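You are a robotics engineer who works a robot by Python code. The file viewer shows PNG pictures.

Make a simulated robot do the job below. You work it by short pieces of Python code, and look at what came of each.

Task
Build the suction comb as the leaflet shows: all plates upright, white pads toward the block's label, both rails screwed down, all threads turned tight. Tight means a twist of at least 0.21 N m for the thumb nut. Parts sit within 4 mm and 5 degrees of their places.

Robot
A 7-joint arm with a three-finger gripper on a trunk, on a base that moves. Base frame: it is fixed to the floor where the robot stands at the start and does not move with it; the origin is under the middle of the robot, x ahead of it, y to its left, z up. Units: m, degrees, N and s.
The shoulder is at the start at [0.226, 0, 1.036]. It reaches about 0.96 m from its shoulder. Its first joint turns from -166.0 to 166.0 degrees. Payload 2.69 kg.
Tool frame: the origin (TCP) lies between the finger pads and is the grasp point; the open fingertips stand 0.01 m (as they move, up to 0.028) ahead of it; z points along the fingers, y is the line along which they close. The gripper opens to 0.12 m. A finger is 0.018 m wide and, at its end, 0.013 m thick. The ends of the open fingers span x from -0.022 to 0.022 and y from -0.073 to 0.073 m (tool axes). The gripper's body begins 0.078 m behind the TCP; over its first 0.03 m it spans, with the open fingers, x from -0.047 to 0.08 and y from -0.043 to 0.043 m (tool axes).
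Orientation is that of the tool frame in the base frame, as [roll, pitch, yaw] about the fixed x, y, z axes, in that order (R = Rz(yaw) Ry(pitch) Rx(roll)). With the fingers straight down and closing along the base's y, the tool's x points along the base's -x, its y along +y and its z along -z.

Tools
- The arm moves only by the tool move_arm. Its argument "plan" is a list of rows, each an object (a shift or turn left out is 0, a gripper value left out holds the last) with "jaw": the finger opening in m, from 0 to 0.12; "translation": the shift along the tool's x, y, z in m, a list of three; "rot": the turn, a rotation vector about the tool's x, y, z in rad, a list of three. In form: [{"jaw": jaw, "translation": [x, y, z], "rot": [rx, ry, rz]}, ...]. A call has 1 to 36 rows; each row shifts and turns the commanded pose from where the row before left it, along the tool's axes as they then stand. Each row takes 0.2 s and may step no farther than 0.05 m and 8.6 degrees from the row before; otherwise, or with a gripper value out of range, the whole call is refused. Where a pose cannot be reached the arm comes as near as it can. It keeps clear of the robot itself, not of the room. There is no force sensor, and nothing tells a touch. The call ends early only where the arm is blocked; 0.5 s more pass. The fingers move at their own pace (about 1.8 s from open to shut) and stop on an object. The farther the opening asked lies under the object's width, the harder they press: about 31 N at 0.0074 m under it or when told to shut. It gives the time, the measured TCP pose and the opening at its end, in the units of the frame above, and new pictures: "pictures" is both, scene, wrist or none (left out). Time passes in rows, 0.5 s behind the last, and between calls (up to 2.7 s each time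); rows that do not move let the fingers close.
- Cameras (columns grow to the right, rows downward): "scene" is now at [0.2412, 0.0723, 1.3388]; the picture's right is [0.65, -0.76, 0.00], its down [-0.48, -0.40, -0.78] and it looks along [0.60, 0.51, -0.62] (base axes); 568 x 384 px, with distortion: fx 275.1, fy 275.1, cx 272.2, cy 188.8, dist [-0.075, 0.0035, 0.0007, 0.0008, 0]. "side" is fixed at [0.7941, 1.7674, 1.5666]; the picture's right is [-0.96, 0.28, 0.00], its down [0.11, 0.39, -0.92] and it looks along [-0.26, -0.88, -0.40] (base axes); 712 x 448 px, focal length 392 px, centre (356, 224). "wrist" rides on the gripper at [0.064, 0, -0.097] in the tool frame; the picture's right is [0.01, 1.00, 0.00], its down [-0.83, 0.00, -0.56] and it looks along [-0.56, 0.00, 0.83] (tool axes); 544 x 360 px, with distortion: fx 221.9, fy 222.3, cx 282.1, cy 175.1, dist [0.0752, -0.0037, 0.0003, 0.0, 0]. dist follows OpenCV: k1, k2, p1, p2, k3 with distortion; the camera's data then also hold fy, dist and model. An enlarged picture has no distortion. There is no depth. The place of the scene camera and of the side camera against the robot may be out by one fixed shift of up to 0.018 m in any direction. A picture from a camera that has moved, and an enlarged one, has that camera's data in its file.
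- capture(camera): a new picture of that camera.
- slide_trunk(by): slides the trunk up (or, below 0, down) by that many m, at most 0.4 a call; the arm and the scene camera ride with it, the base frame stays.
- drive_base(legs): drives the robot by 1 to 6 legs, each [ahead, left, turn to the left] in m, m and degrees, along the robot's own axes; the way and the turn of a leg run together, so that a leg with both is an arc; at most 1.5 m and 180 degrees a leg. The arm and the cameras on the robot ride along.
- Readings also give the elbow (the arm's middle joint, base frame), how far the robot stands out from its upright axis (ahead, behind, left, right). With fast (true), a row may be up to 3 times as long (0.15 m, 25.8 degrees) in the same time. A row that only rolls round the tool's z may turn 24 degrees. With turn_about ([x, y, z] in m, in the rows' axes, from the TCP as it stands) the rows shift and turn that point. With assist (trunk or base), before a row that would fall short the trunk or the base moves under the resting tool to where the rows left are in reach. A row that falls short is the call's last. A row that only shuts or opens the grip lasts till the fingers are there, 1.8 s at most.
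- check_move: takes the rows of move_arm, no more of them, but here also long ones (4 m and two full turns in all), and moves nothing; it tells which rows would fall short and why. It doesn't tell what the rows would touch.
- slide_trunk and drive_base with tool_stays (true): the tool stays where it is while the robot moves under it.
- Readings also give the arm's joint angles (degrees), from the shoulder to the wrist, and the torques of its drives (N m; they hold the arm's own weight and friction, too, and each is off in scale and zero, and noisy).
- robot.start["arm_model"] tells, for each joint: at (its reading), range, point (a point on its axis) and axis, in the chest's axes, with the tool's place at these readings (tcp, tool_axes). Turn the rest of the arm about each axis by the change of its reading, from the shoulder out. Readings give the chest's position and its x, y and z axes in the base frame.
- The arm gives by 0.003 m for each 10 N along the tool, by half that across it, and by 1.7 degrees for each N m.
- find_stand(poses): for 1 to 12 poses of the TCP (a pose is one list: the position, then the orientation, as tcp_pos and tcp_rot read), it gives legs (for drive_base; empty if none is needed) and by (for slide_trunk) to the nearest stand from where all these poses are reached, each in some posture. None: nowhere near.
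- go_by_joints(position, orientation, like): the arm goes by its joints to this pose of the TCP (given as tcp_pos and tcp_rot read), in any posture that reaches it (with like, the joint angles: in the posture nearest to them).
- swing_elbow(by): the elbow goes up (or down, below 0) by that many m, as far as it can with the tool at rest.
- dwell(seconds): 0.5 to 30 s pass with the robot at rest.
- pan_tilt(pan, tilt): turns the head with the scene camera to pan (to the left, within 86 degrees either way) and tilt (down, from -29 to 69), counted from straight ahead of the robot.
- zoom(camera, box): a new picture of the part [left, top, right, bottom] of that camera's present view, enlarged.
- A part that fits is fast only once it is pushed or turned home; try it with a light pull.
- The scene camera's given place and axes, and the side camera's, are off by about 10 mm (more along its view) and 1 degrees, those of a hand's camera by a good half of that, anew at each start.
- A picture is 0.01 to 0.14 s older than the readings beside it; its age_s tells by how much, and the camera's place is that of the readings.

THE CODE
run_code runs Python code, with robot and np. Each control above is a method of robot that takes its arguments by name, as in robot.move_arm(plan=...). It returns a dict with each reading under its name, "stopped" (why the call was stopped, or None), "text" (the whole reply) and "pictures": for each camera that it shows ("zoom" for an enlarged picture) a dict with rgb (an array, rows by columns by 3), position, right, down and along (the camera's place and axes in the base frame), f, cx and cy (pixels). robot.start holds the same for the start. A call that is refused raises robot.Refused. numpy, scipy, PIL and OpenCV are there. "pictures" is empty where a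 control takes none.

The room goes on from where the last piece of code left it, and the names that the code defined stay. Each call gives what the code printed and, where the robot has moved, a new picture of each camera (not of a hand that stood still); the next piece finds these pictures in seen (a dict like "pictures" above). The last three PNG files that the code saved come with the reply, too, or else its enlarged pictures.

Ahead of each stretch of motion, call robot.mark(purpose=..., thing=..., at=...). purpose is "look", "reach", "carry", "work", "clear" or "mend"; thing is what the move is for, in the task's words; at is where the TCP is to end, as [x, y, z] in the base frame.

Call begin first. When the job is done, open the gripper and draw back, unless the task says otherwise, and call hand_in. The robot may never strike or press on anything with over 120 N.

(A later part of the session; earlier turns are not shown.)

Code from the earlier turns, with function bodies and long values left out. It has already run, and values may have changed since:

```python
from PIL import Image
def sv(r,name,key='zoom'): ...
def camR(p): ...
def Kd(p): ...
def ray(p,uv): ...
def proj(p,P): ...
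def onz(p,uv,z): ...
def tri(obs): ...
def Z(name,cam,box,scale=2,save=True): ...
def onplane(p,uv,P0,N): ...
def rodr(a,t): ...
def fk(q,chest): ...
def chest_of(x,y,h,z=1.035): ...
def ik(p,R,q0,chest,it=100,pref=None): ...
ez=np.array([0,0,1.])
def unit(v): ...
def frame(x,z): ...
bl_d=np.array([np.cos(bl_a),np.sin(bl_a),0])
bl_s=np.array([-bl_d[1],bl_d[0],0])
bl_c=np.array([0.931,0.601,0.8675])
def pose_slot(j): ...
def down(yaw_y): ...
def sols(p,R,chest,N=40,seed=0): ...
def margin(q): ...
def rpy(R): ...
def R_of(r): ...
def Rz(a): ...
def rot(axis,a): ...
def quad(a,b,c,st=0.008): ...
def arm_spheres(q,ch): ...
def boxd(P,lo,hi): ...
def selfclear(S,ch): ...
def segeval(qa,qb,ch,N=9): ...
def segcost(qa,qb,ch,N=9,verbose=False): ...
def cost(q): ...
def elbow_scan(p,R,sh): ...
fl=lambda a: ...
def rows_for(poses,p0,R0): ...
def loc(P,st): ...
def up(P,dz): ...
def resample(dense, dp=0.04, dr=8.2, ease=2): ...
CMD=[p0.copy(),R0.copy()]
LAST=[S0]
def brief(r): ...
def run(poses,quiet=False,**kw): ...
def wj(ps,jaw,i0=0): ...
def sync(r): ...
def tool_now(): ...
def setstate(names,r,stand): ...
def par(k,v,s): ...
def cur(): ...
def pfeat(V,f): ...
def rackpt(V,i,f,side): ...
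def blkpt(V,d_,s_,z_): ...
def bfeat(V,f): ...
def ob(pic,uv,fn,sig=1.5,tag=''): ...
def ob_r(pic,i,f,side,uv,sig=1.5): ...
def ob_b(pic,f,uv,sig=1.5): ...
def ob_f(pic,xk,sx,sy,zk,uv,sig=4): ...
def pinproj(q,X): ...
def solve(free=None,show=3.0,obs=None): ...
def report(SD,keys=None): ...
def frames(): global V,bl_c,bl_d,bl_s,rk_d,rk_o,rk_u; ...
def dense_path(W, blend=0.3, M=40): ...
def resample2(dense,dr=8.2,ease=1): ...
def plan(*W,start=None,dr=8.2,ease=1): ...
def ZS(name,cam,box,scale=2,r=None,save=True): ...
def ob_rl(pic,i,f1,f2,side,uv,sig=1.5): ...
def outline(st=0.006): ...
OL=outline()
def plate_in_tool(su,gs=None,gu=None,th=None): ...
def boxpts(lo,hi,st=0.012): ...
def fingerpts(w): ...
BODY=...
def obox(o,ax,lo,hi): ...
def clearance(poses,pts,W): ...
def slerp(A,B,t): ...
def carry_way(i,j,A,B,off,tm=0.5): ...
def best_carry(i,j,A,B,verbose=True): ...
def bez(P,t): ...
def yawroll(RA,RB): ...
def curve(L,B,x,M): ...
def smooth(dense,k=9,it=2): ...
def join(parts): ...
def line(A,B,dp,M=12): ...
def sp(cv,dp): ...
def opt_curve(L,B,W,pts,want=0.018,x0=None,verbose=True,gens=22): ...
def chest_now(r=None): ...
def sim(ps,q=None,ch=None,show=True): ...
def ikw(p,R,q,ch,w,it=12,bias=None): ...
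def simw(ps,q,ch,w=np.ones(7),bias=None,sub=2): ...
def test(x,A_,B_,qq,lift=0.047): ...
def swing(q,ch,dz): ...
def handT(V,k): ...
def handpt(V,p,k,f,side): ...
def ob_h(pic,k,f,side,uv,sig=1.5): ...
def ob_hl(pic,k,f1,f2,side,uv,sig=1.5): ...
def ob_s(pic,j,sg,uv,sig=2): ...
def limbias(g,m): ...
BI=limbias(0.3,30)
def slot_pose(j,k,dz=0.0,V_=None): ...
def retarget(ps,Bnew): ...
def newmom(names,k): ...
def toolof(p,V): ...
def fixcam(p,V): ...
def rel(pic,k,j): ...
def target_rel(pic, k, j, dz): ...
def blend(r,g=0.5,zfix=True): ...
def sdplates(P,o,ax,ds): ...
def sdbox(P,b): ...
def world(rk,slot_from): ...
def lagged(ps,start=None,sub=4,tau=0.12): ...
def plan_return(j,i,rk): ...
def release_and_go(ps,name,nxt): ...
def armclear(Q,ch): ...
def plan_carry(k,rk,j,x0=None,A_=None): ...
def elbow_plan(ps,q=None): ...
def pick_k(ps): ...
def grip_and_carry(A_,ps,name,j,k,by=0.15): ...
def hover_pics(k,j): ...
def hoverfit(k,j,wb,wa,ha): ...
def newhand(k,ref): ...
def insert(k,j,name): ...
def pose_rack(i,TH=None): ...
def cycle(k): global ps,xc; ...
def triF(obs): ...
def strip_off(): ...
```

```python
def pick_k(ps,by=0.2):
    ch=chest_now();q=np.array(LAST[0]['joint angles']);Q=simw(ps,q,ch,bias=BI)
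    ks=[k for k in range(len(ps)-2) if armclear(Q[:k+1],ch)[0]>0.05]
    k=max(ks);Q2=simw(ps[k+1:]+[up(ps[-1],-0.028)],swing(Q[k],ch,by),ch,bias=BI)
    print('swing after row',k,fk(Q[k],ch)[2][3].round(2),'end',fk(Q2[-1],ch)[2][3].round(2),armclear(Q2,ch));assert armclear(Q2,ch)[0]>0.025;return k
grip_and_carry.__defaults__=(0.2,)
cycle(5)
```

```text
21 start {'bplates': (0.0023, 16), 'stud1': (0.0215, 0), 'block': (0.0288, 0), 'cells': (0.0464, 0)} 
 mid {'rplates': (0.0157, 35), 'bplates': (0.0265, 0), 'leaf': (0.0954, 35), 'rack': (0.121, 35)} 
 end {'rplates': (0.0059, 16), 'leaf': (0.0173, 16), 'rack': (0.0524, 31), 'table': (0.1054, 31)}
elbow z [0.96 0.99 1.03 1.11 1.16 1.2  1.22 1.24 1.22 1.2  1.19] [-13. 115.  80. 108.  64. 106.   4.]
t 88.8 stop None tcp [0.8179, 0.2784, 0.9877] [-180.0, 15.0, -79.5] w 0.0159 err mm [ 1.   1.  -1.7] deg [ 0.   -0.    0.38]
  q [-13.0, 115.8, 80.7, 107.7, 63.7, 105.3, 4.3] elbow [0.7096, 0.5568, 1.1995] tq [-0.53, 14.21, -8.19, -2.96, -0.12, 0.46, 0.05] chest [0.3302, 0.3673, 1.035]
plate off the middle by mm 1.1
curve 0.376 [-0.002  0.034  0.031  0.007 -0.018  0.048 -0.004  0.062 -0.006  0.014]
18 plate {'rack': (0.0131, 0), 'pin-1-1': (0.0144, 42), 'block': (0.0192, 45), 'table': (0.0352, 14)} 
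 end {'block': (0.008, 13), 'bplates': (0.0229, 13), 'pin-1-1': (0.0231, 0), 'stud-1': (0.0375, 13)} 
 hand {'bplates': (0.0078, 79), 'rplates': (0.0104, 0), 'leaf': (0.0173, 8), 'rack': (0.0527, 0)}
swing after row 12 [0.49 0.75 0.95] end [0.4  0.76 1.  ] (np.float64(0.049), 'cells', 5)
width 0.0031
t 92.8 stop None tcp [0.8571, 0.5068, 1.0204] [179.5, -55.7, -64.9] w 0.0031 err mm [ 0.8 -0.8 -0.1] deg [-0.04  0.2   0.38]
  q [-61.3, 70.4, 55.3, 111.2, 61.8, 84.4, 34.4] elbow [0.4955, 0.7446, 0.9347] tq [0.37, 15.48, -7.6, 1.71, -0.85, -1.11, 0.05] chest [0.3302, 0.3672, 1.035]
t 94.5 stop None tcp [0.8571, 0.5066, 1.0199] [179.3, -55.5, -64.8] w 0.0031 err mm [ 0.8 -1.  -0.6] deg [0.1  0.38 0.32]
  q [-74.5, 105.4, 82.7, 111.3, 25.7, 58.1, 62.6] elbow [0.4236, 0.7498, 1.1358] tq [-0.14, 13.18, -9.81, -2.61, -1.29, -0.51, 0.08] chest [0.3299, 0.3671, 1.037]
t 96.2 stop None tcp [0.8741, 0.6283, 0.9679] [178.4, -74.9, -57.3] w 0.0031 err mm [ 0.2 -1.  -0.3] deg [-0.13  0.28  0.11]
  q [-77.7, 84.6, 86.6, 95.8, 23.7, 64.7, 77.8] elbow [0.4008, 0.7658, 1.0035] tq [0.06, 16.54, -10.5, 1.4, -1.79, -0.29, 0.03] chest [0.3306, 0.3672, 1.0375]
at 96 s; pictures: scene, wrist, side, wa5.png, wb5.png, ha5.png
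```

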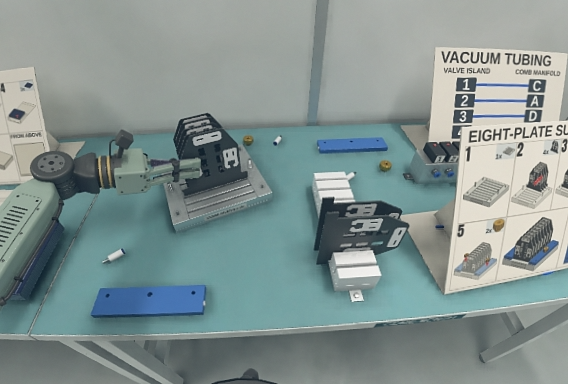

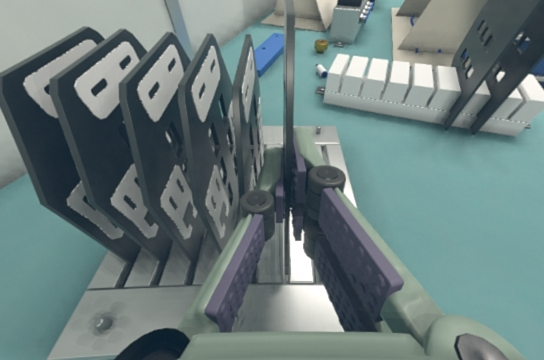

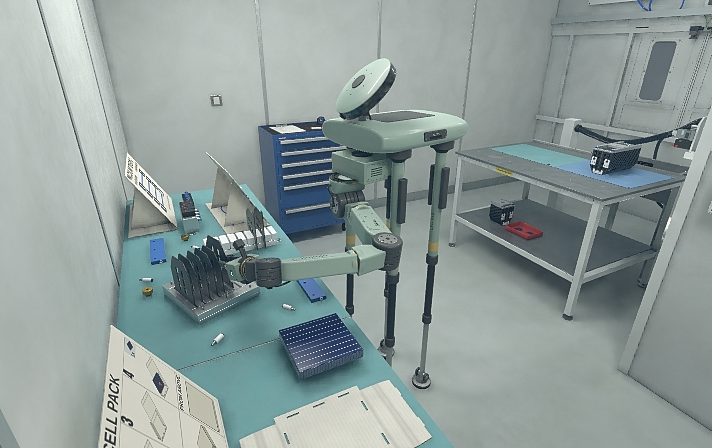

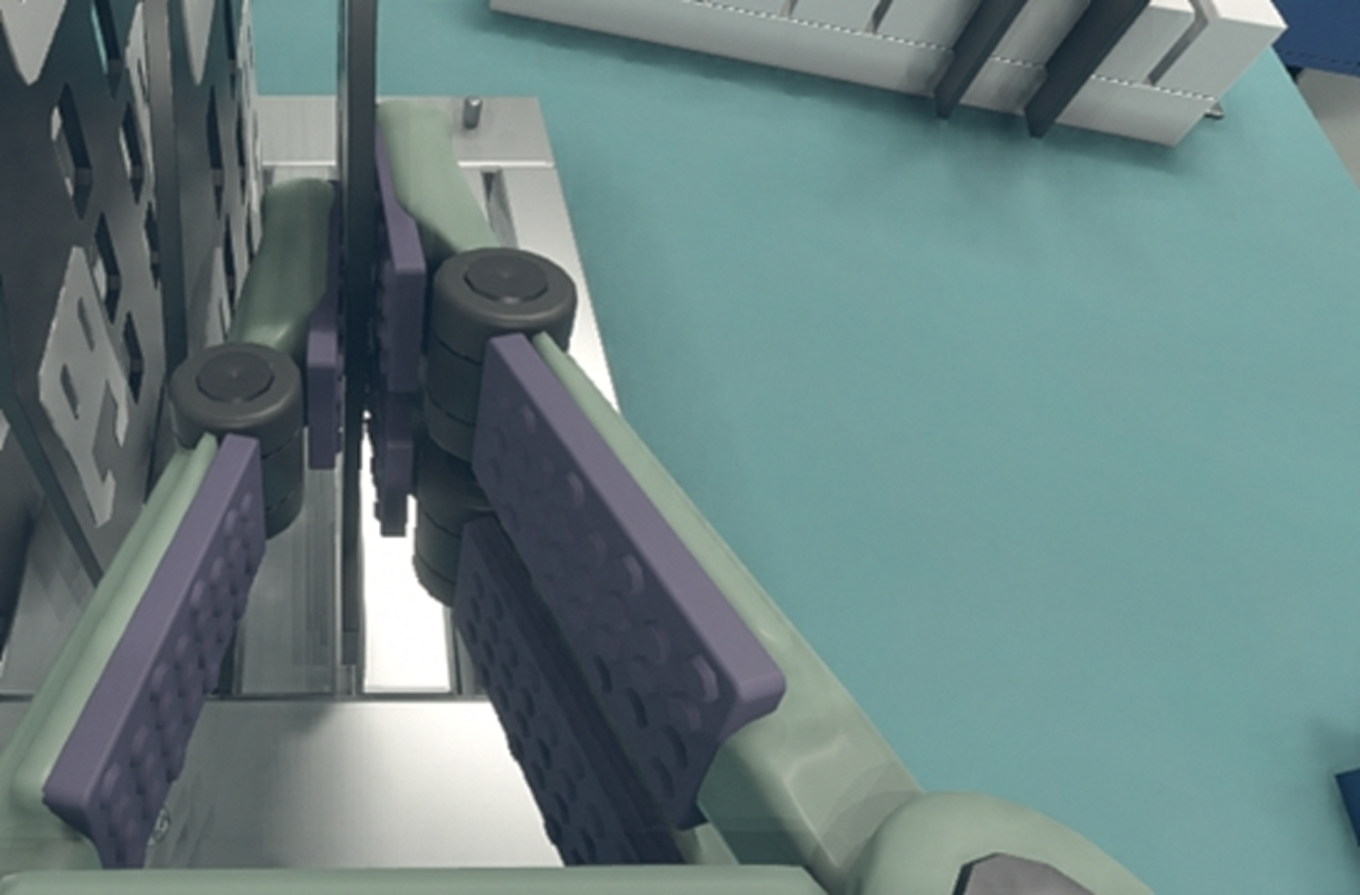

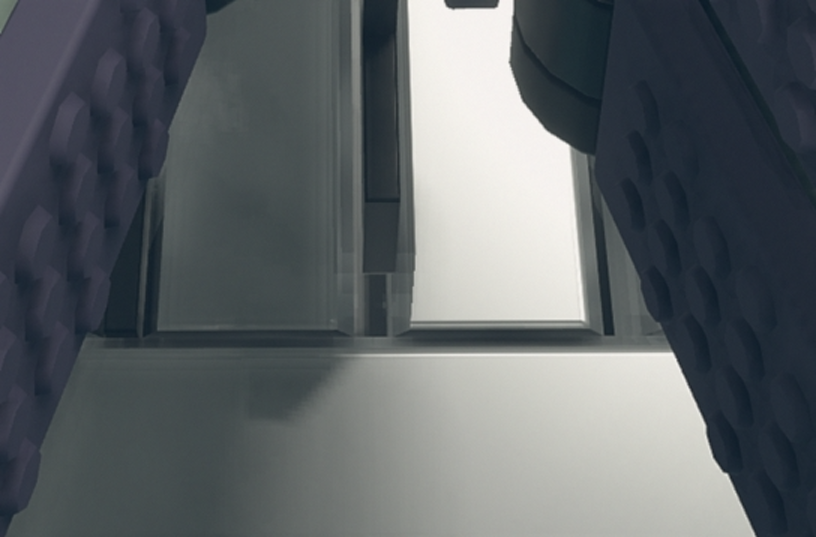

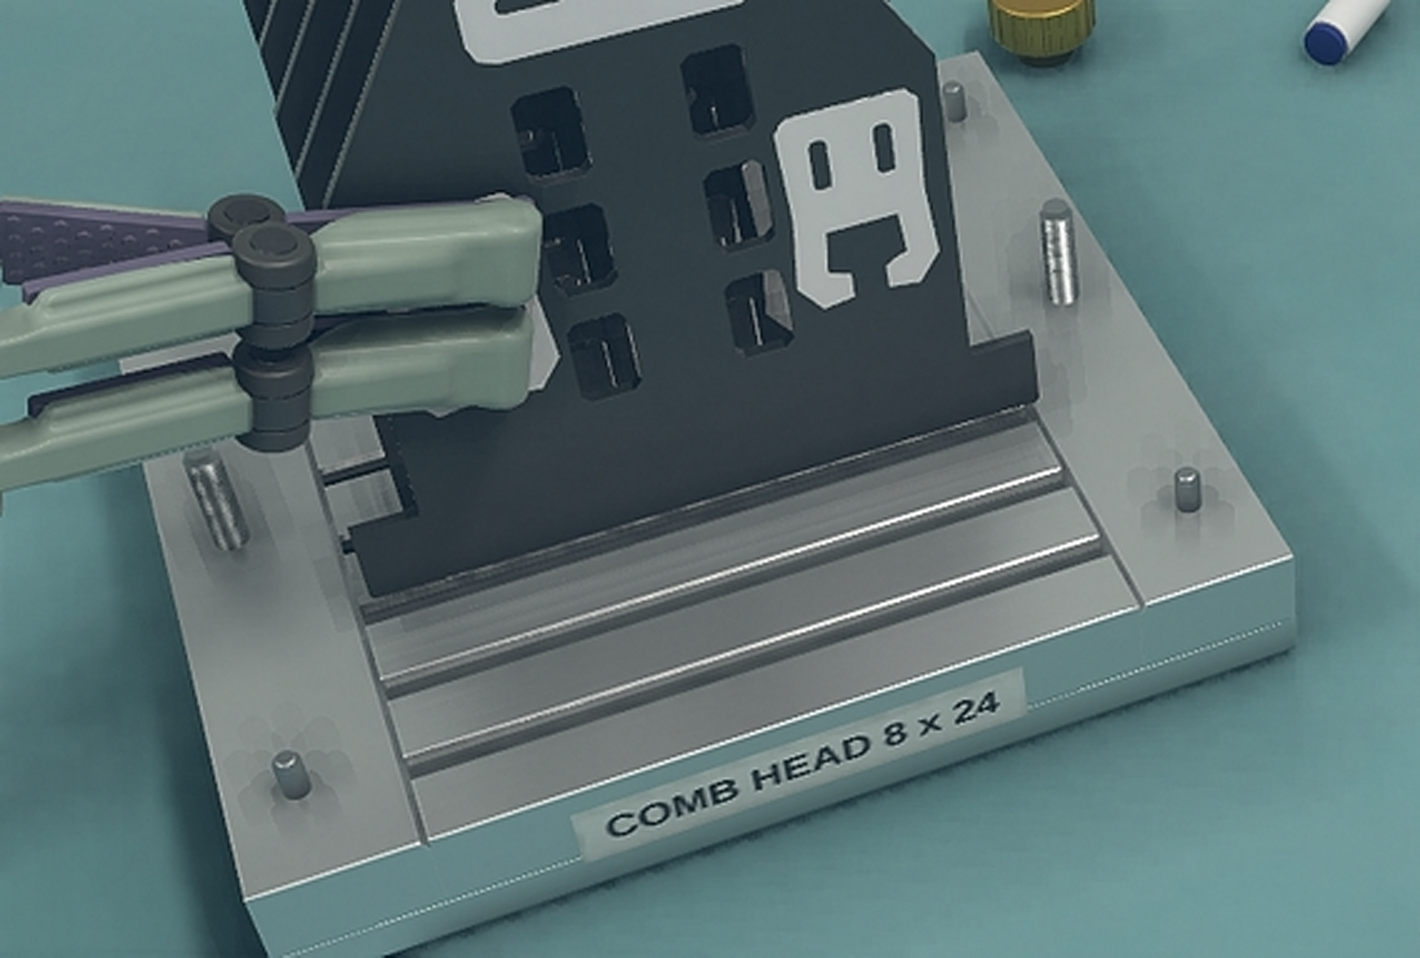

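```python
hoverfit(5,2,{'ti':(365,201,400,201),'to':(363,273,397,273),(2,1):(373,344)},
 {'cFR':(538,97),'pFR':(474,103),(0,-1):(491,166)},
 {'to':(372,597),'ti':(348,530),'tc':(418,513),'-tc':(970,349),'-ti':(1031,333),'-to':(1039,400),'cBR':(977,51),'cFL':(245,899),'cFR':(1293,555),'sR':(1056,208),'pFL':(287,758),'pFR':(1188,473)})
r=insert(5,2,'sixth plate')
```

```text
rms 0.79
hand5 [-1.  -1.4 -0.9 -2.4 -0.5  1.9] +- [0.5 0.1 0.4 2.9 3.8 1.5]
mth5 [ 0.1 -1.4 -0.4  1.6  0.9 -1.4] +- [0.2 0.3 0.5 1.9 2.  1.6]
mhh5 [ 0.4 -0.4  0.3] +- [0.6 0.3 0.6]
to d,s,z [-0.4 74.9  6.6]
-to d,s,z [ -0.7 -79.4   5.9]
tip d,s,z [  0.4  28.7 155.9]
-tip d,s,z [  0.3 -34.3 155.6]
corr d,s,z [-0.      0.0026 -0.0261] [-0.02 -0.41  0.1 ]
t 97.8 stop None tcp [0.8723, 0.6319, 0.9411] [-179.9, -75.2, -58.8] w 0.0031 err mm [-0.3  0.5 -0.1] deg [-0.13  0.16  0.15]
  q [-78.1, 82.1, 88.1, 95.4, 25.3, 64.9, 79.9] elbow [0.3983, 0.7585, 0.9897] tq [-0.43, 16.01, -9.62, 1.25, -1.27, -0.26, 0.07] chest [0.3306, 0.3672, 1.0376]
at 98 s; pictures: scene, wrist, side, wi.png, hi.png
```

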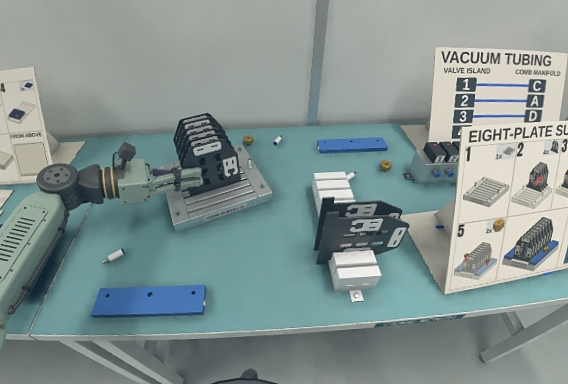

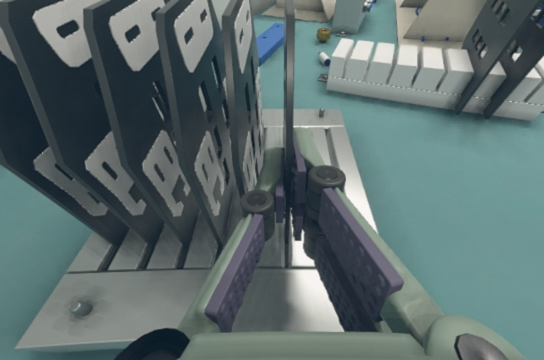

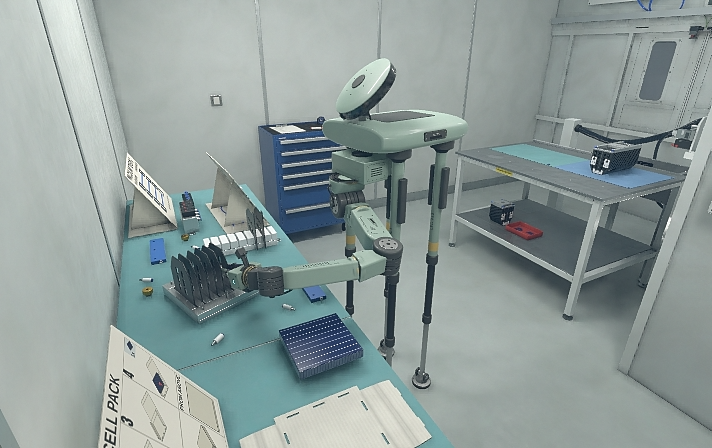

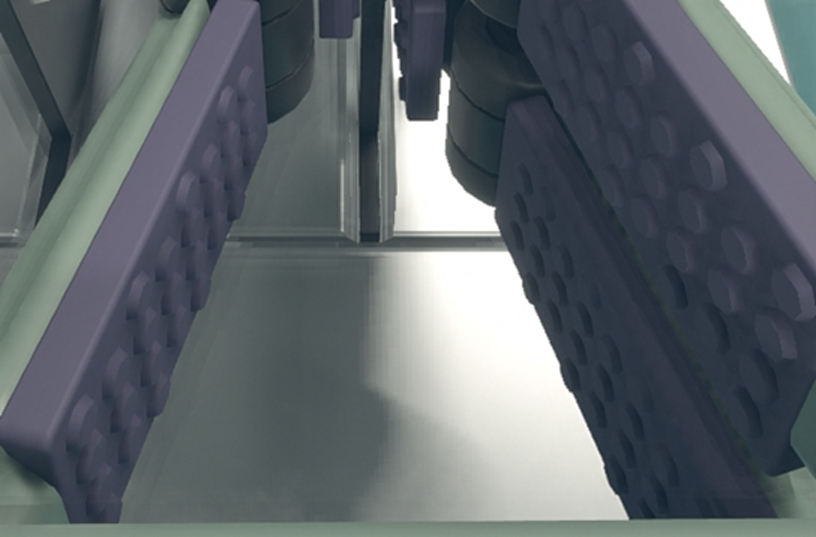

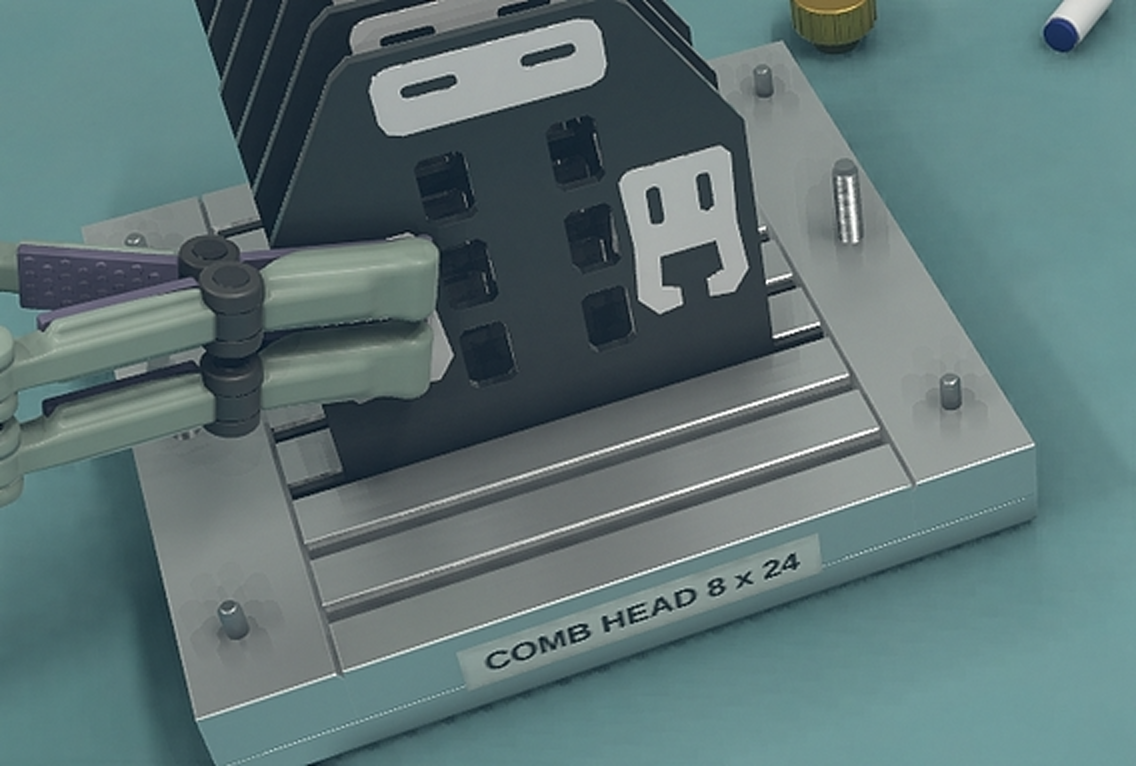

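```python
def pick_k(ps,by=0.2):
    ch=chest_now();q=np.array(LAST[0]['joint angles']);Q=simw(ps,q,ch,bias=BI)
    ks=[k for k in range(len(ps)-2) if armclear(Q[:k+1],ch)[0]>0.055 and fk(Q[k],ch)[2][3][2]>0.935]
    k=max(ks);Q2=simw(ps[k+1:]+[up(ps[-1],-0.028)],swing(Q[k],ch,by),ch,bias=BI)
    print('swing after row',k,fk(Q[k],ch)[2][3].round(2),'end',fk(Q2[-1],ch)[2][3].round(2),armclear(Q2,ch));assert armclear(Q2,ch)[0]>0.025;return k
cycle(6)
```

```text
21 start {'bplates': (0.0022, 0), 'block': (0.0312, 0), 'stud1': (0.0318, 0), 'pin1-1': (0.0386, 0)} 
 mid {'rplates': (0.0164, 35), 'bplates': (0.029, 0), 'leaf': (0.0965, 35), 'rack': (0.1214, 35)} 
 end {'rplates': (0.0059, 16), 'leaf': (0.022, 31), 'rack': (0.0524, 31), 'table': (0.1054, 31)}
elbow z [0.99 1.02 1.06 1.14 1.19 1.23 1.25 1.25 1.23 1.21 1.19] [-13. 115.  78. 113.  62. 106.  -1.]
t 103.0 stop None tcp [0.7866, 0.2714, 0.9882] [179.8, 15.1, -79.8] w 0.0159 err mm [ 1.2 -0.4 -1.2] deg [0.06 0.21 0.13]
  q [-13.9, 117.3, 79.2, 112.7, 60.8, 103.6, 0.2] elbow [0.7021, 0.5577, 1.2048] tq [0.36, 13.29, -7.83, -3.18, -0.13, 0.44, 0.05] chest [0.3295, 0.3675, 1.0363]
plate off the middle by mm 0.6
curve 0.368 [ 0.004  0.025  0.033 -0.017 -0.004  0.039 -0.01   0.044 -0.015 -0.001]
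17 plate {'pin-1-1': (0.0088, 41), 'rack': (0.0137, 0), 'block': (0.0141, 41), 'table': (0.033, 16)} 
 end {'pin-1-1': (0.0073, 0), 'block': (0.008, 13), 'bplates': (0.0232, 13), 'pin1-1': (0.0259, 12)} 
 hand {'bplates': (0.0081, 75), 'rplates': (0.0113, 0), 'leaf': (0.0221, 0), 'rack': (0.0528, 0)}
swing after row 11 [0.47 0.75 0.96] end [0.38 0.76 0.98] (np.float64(0.045), 'cells', 5)
width 0.0033
t 106.9 stop None tcp [0.8225, 0.4937, 1.0176] [180.0, -50.1, -67.1] w 0.0033 err mm [-0.  -2.9 -0.8] deg [ 0.09 -0.05 -0.17]
  q [-62.9, 71.3, 54.2, 116.7, 61.9, 88.2, 31.0] elbow [0.4848, 0.7481, 0.9417] tq [0.18, 14.78, -7.21, 0.86, -0.71, -1.06, 0.04] chest [0.3295, 0.3673, 1.0358]
t 108.5 stop None tcp [0.8227, 0.4938, 1.0176] [180.0, -49.8, -67.0] w 0.0033 err mm [ 0.2 -2.8 -0.8] deg [ 0.37  0.07 -0.07]
  q [-77.5, 105.5, 78.2, 116.6, 31.0, 61.2, 56.8] elbow [0.4033, 0.7485, 1.1381] tq [0.05, 12.07, -9.2, -2.95, -1.03, -0.6, 0.03] chest [0.3306, 0.3674, 1.0349]
t 110.0 stop None tcp [0.8541, 0.6143, 0.9651] [179.3, -74.7, -58.2] w 0.0033 err mm [ 0.9 -2.5 -3.1] deg [0.17 0.19 0.08]
  q [-81.0, 81.7, 84.0, 101.4, 27.9, 64.4, 73.5] elbow [0.3817, 0.7604, 0.9855] tq [-0.08, 16.01, -9.97, 1.53, -1.6, -0.42, 0.07] chest [0.3309, 0.3675, 1.0338]
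at 110 s; pictures: scene, wrist, side, wa6.png, wb6.png, ha6.png
```

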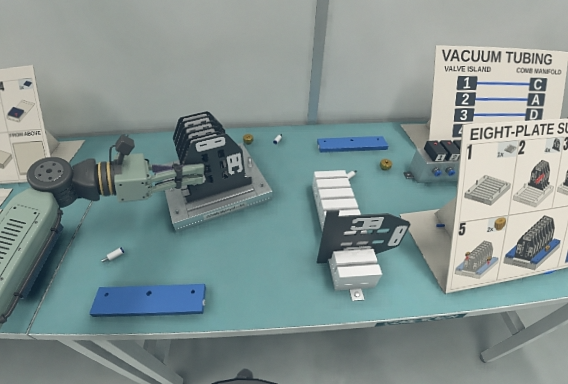

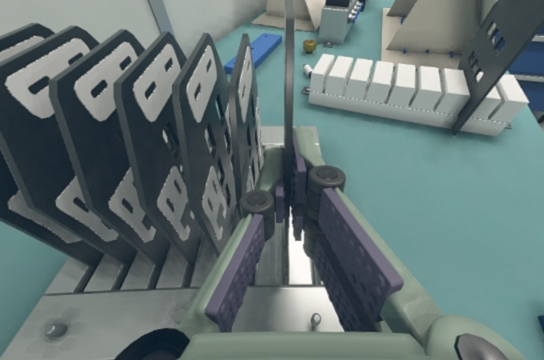

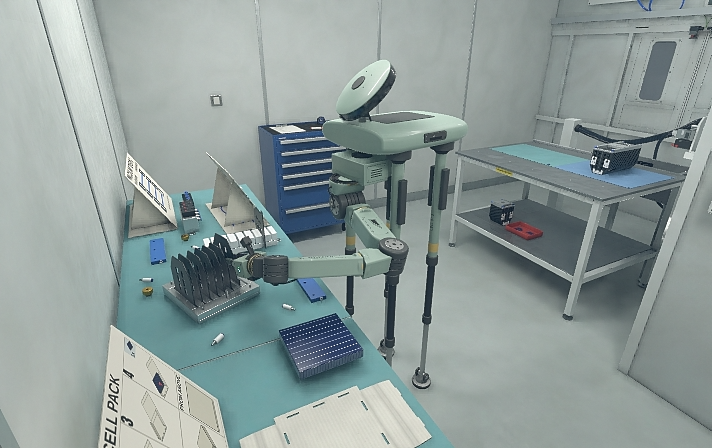

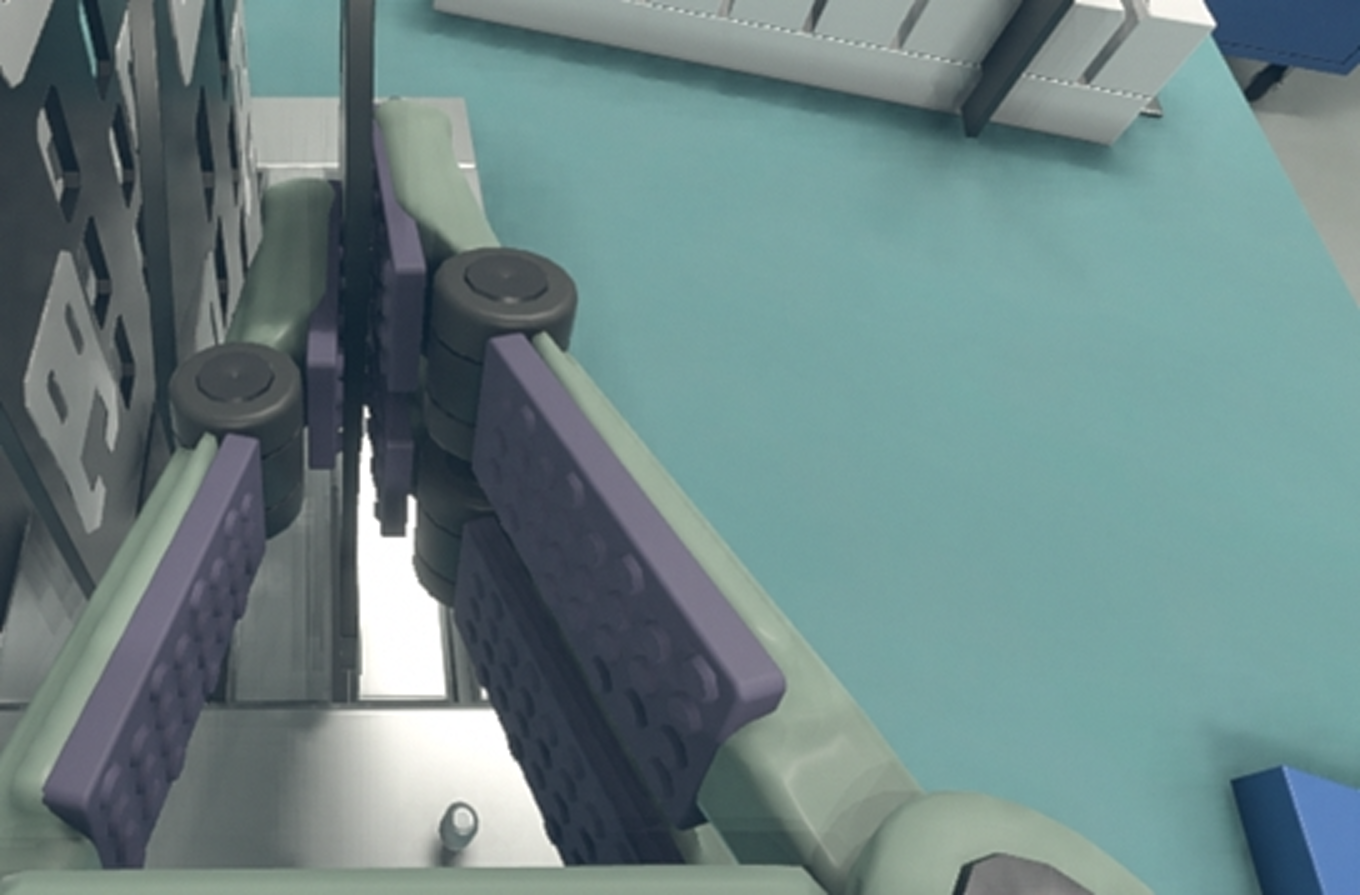

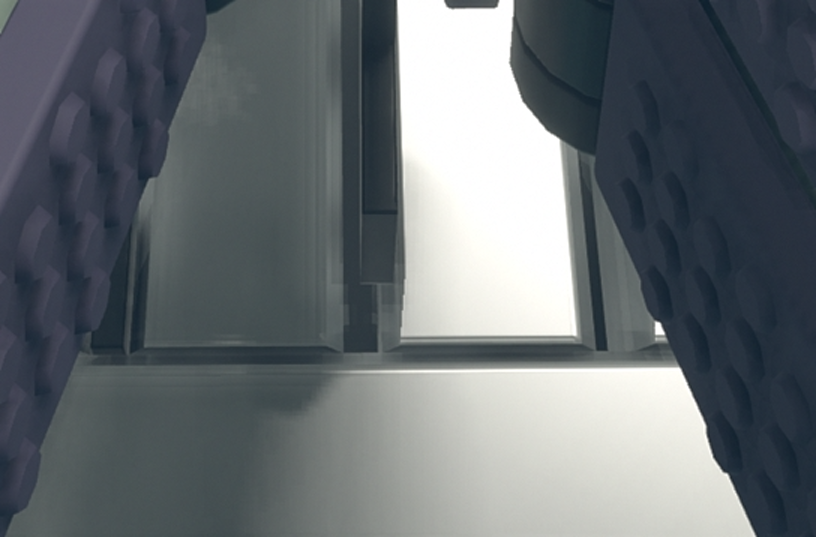

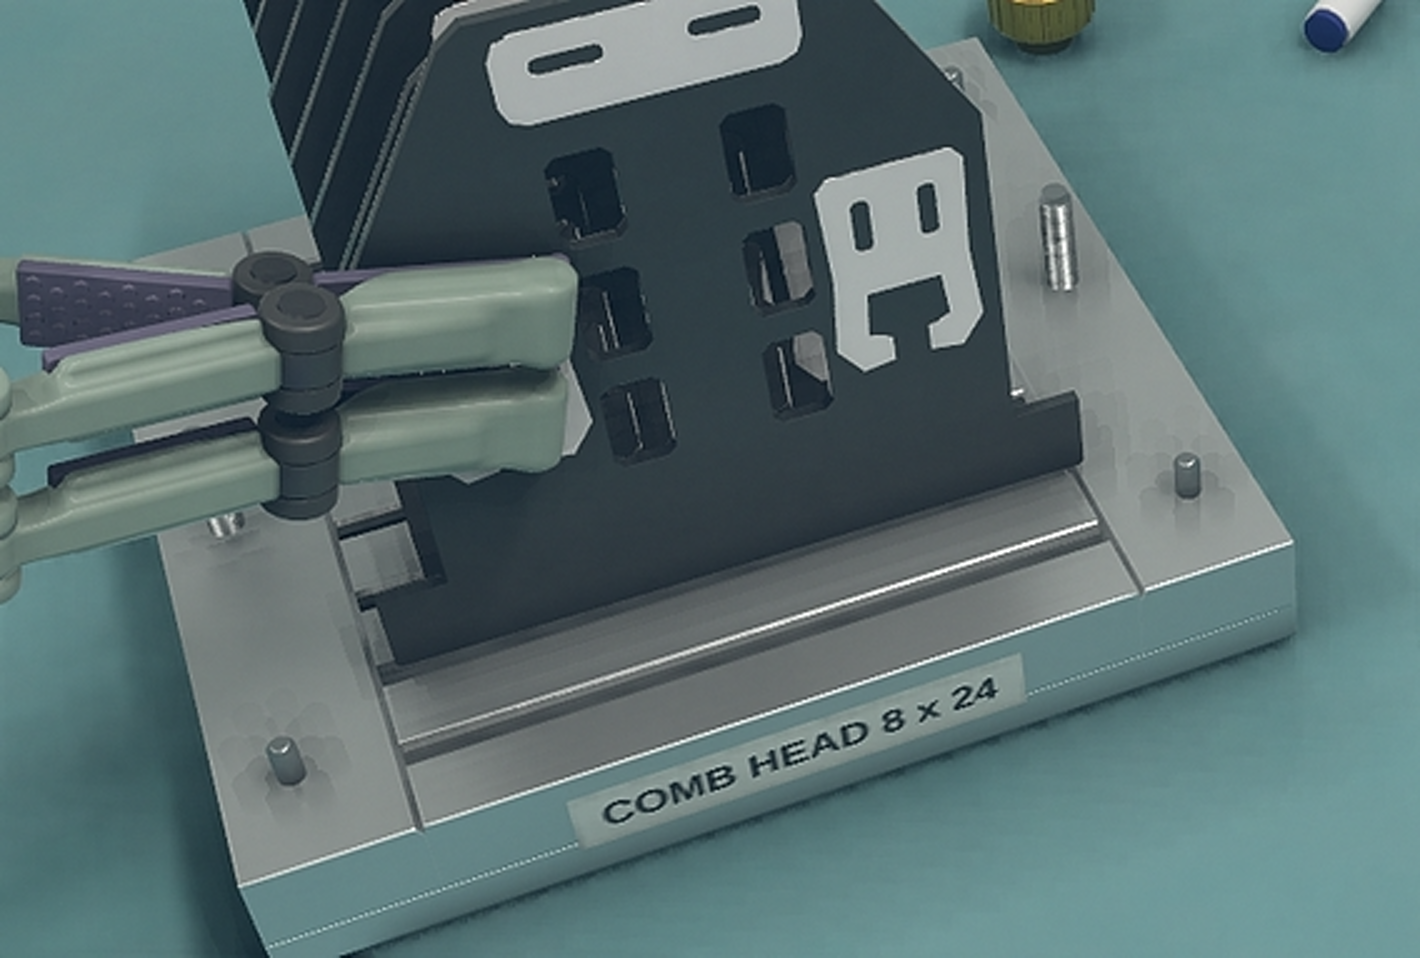

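```python
hoverfit(6,1,{'ti':(362,213,397,213),'to':(360,284,394,284),(1,1):(361,360)},
 {'cFR':(464,98),'pFL':(461,822)},
 {'to':(397,666),'ti':(374,598),'tc':(445,581),'-tc':(1013,411),'-ti':(1077,394),'-to':(1083,461),'cBR':(976,37),'cFL':(240,886),'cFR':(1293,541),'sR':(1054,194),'pFL':(281,744),'pFR':(1187,459)})
r=insert(6,1,'seventh plate')
```

```text
rms 0.81
hand6 [-0.5  1.5 -1.2 -4.4 -0.9  4.5] +- [0.5 0.1 0.4 3.3 3.9 1.5]
mth6 [ 1.2 -0.4  0.   0.2 -0.3 -2.3] +- [0.2 0.2 0.4 1.8 1.9 1.8]
mhh6 [ 0.6 -0.5  0.3] +- [0.6 0.3 0.6]
to d,s,z [-1.4 73.9  4.8]
-to d,s,z [ -2.3 -80.5   3.8]
tip d,s,z [ -1.7  27.3 154. ]
-tip d,s,z [ -2.1 -35.7 153.6]
corr d,s,z [ 0.0015  0.0038 -0.0242] [-0.31 -0.17  0.33]
t 112.0 stop None tcp [0.8533, 0.6176, 0.9427] [179.3, -75.2, -57.9] w 0.0033 err mm [ 0.7 -3.2 -0.3] deg [0.06 0.09 0.05]
  q [-81.4, 79.4, 86.1, 100.5, 29.0, 64.8, 76.0] elbow [0.377, 0.7573, 0.9721] tq [-0.75, 15.09, -10.08, 1.94, -1.82, -0.12, -0.04] chest [0.3302, 0.3671, 1.0366]
at 112 s; pictures: scene, wrist, side, wi.png, hi.png
```

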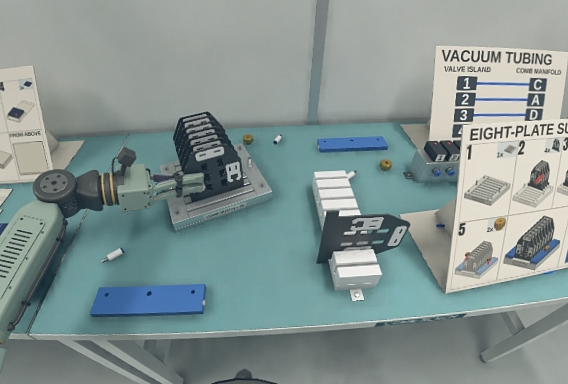

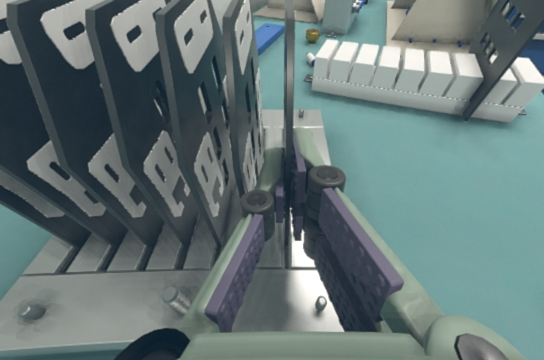

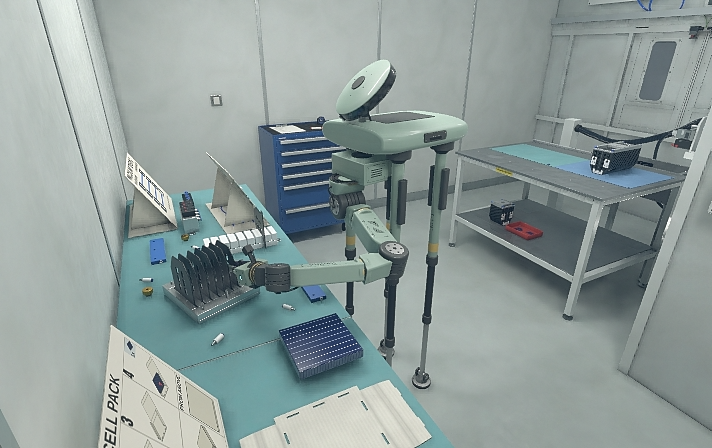

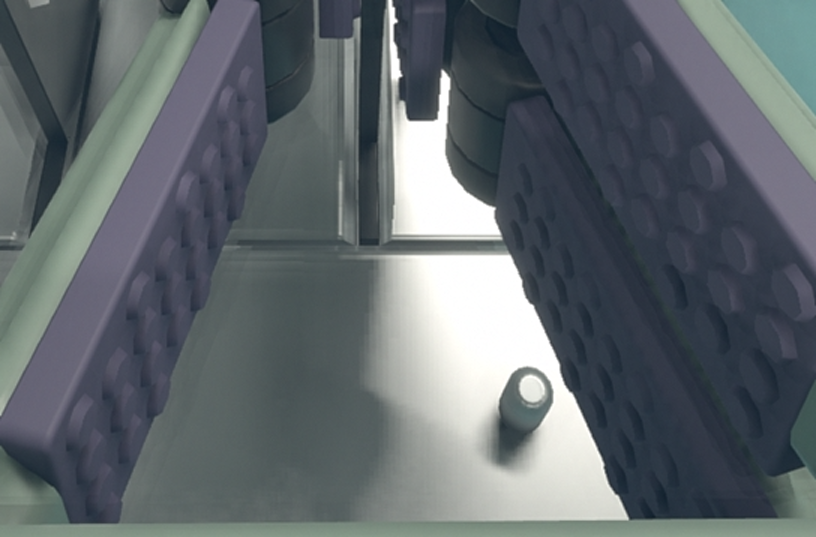

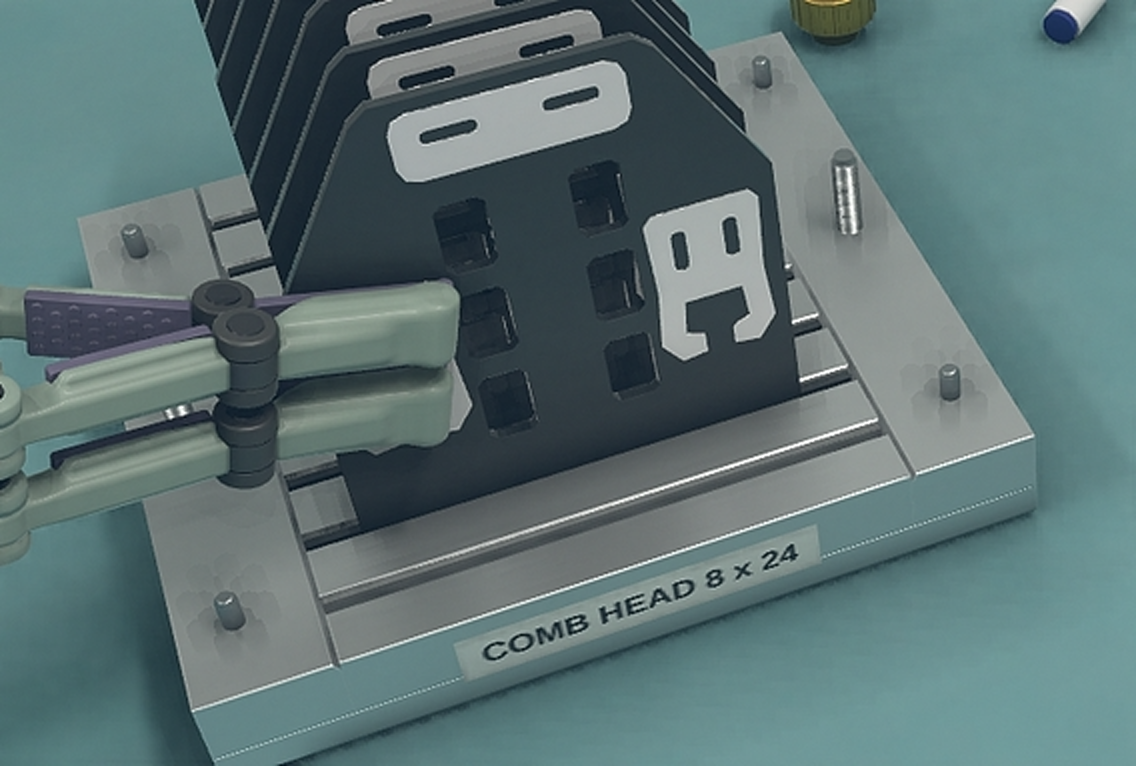

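```python
def plan_carry(k,rk,j,x0=None,A_=None):
    A_=A_ or (CMD[0].copy(),CMD[1].copy());L_=up(A_,0.047);B_=slot_pose(j,k,0.0195+0.010);W_=world(rk,j+1)
    W_['pinbig']=obox(bl_c-bl_s*.1-bl_d*.08,[bl_d,bl_s,ez],[-.006,-.006,0],[.006,.006,.016])
    o,M=handT(cur(),k);pp_=np.c_[OL,0*OL[:,0]]@M.T+o
    x=opt_curve(L_,B_,W_,np.vstack([pp_[::2]]),x0=x0,gens=18)
    ps=resample2(line(A_,L_,0.018)+sp(curve(L_,B_,x,60),0.036),ease=2);lg=lagged(ps,A_)
    print(len(ps),'plate',clearance(lg[20:-14],pp_,W_),'\n end',clearance(lg[-14:],pp_,W_),'\n hand',clearance(lg,np.vstack([BODY,fingerpts(0.003)]),W_))
    return ps,x
blend(LAST[0],0.5,False);CMD[0][2]-=0.0015
cycle(7)
```

```text
21 start {'bplates': (0.0027, 0), 'block': (0.0316, 0), 'pin1-1': (0.0357, 0), 'stud1': (0.0434, 0)} 
 mid {'rplates': (0.0165, 35), 'bplates': (0.0295, 0), 'leaf': (0.1, 35), 'rack': (0.1215, 35)} 
 end {'rplates': (0.0059, 16), 'leaf': (0.0388, 31), 'rack': (0.0524, 31), 'table': (0.1054, 31)}
elbow z [0.98 1.   1.04 1.12 1.18 1.22 1.25 1.25 1.23 1.2  1.19] [-14. 114.  75. 118.  60. 106.  -6.]
t 117.1 stop None tcp [0.7531, 0.2664, 0.9906] [179.9, 15.1, -80.2] w 0.0162 err mm [-0.8  0.2  1.2] deg [ 0.08  0.11 -0.29]
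  q [-14.4, 117.3, 76.1, 117.5, 58.4, 103.7, -4.6] elbow [0.6993, 0.5634, 1.2048] tq [-0.02, 11.93, -7.18, -3.94, -0.1, 0.49, 0.09] chest [0.3309, 0.3673, 1.0368]
plate off the middle by mm -0.7
curve 0.362 [-0.008  0.013  0.038 -0.003 -0.017  0.031 -0.016  0.04  -0.003 -0.008]
17 plate {'rack': (0.0145, 0), 'block': (0.0156, 41), 'pinbig': (0.0273, 41), 'pin-1-1': (0.0305, 41)} 
 end {'block': (0.0099, 13), 'pinbig': (0.0133, 4), 'pin-1-1': (0.0176, 4), 'pin1-1': (0.0202, 13)} 
 hand {'bplates': (0.0083, 75), 'leaf': (0.0389, 0), 'rack': (0.0528, 0), 'block': (0.0595, 75)}
swing after row 11 [0.46 0.75 0.95] end [0.36 0.75 0.97] (np.float64(0.043), 'cells', 5)
width 0.0031
t 121.0 stop None tcp [0.8019, 0.4816, 1.016] [-179.7, -49.5, -66.9] w 0.0031 err mm [-0.1 -0.4 -0.1] deg [ 0.38 -0.13  0.  ]
  q [-64.9, 70.8, 54.1, 121.5, 61.6, 87.5, 28.0] elbow [0.4757, 0.7512, 0.937] tq [0.25, 14.11, -7.06, 0.58, -0.64, -1.14, 0.06] chest [0.3305, 0.3673, 1.0376]
t 122.5 stop None tcp [0.8024, 0.4813, 1.0168] [-179.7, -49.6, -66.8] w 0.0031 err mm [ 0.4 -0.7  0.7] deg [ 0.29 -0.17  0.1 ]
  q [-80.4, 105.5, 76.8, 121.5, 31.4, 59.4, 54.9] elbow [0.3884, 0.7497, 1.1406] tq [-0.34, 11.06, -8.4, -2.78, -1.08, -0.79, 0.11] chest [0.3298, 0.3663, 1.0356]
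t 123.9 stop None tcp [0.8316, 0.6044, 0.9728] [178.7, -75.0, -57.7] w 0.0031 err mm [-0.8  0.1  2.6] deg [-0.17  0.16 -0.  ]
  q [-84.3, 80.7, 83.7, 105.7, 28.6, 64.3, 72.3] elbow [0.3584, 0.7548, 0.9809] tq [-0.12, 15.13, -10.11, 1.91, -1.57, -0.54, 0.04] chest [0.331, 0.366, 1.0385]
at 124 s; pictures: scene, wrist, side, wa7.png, wb7.png, ha7.png
```

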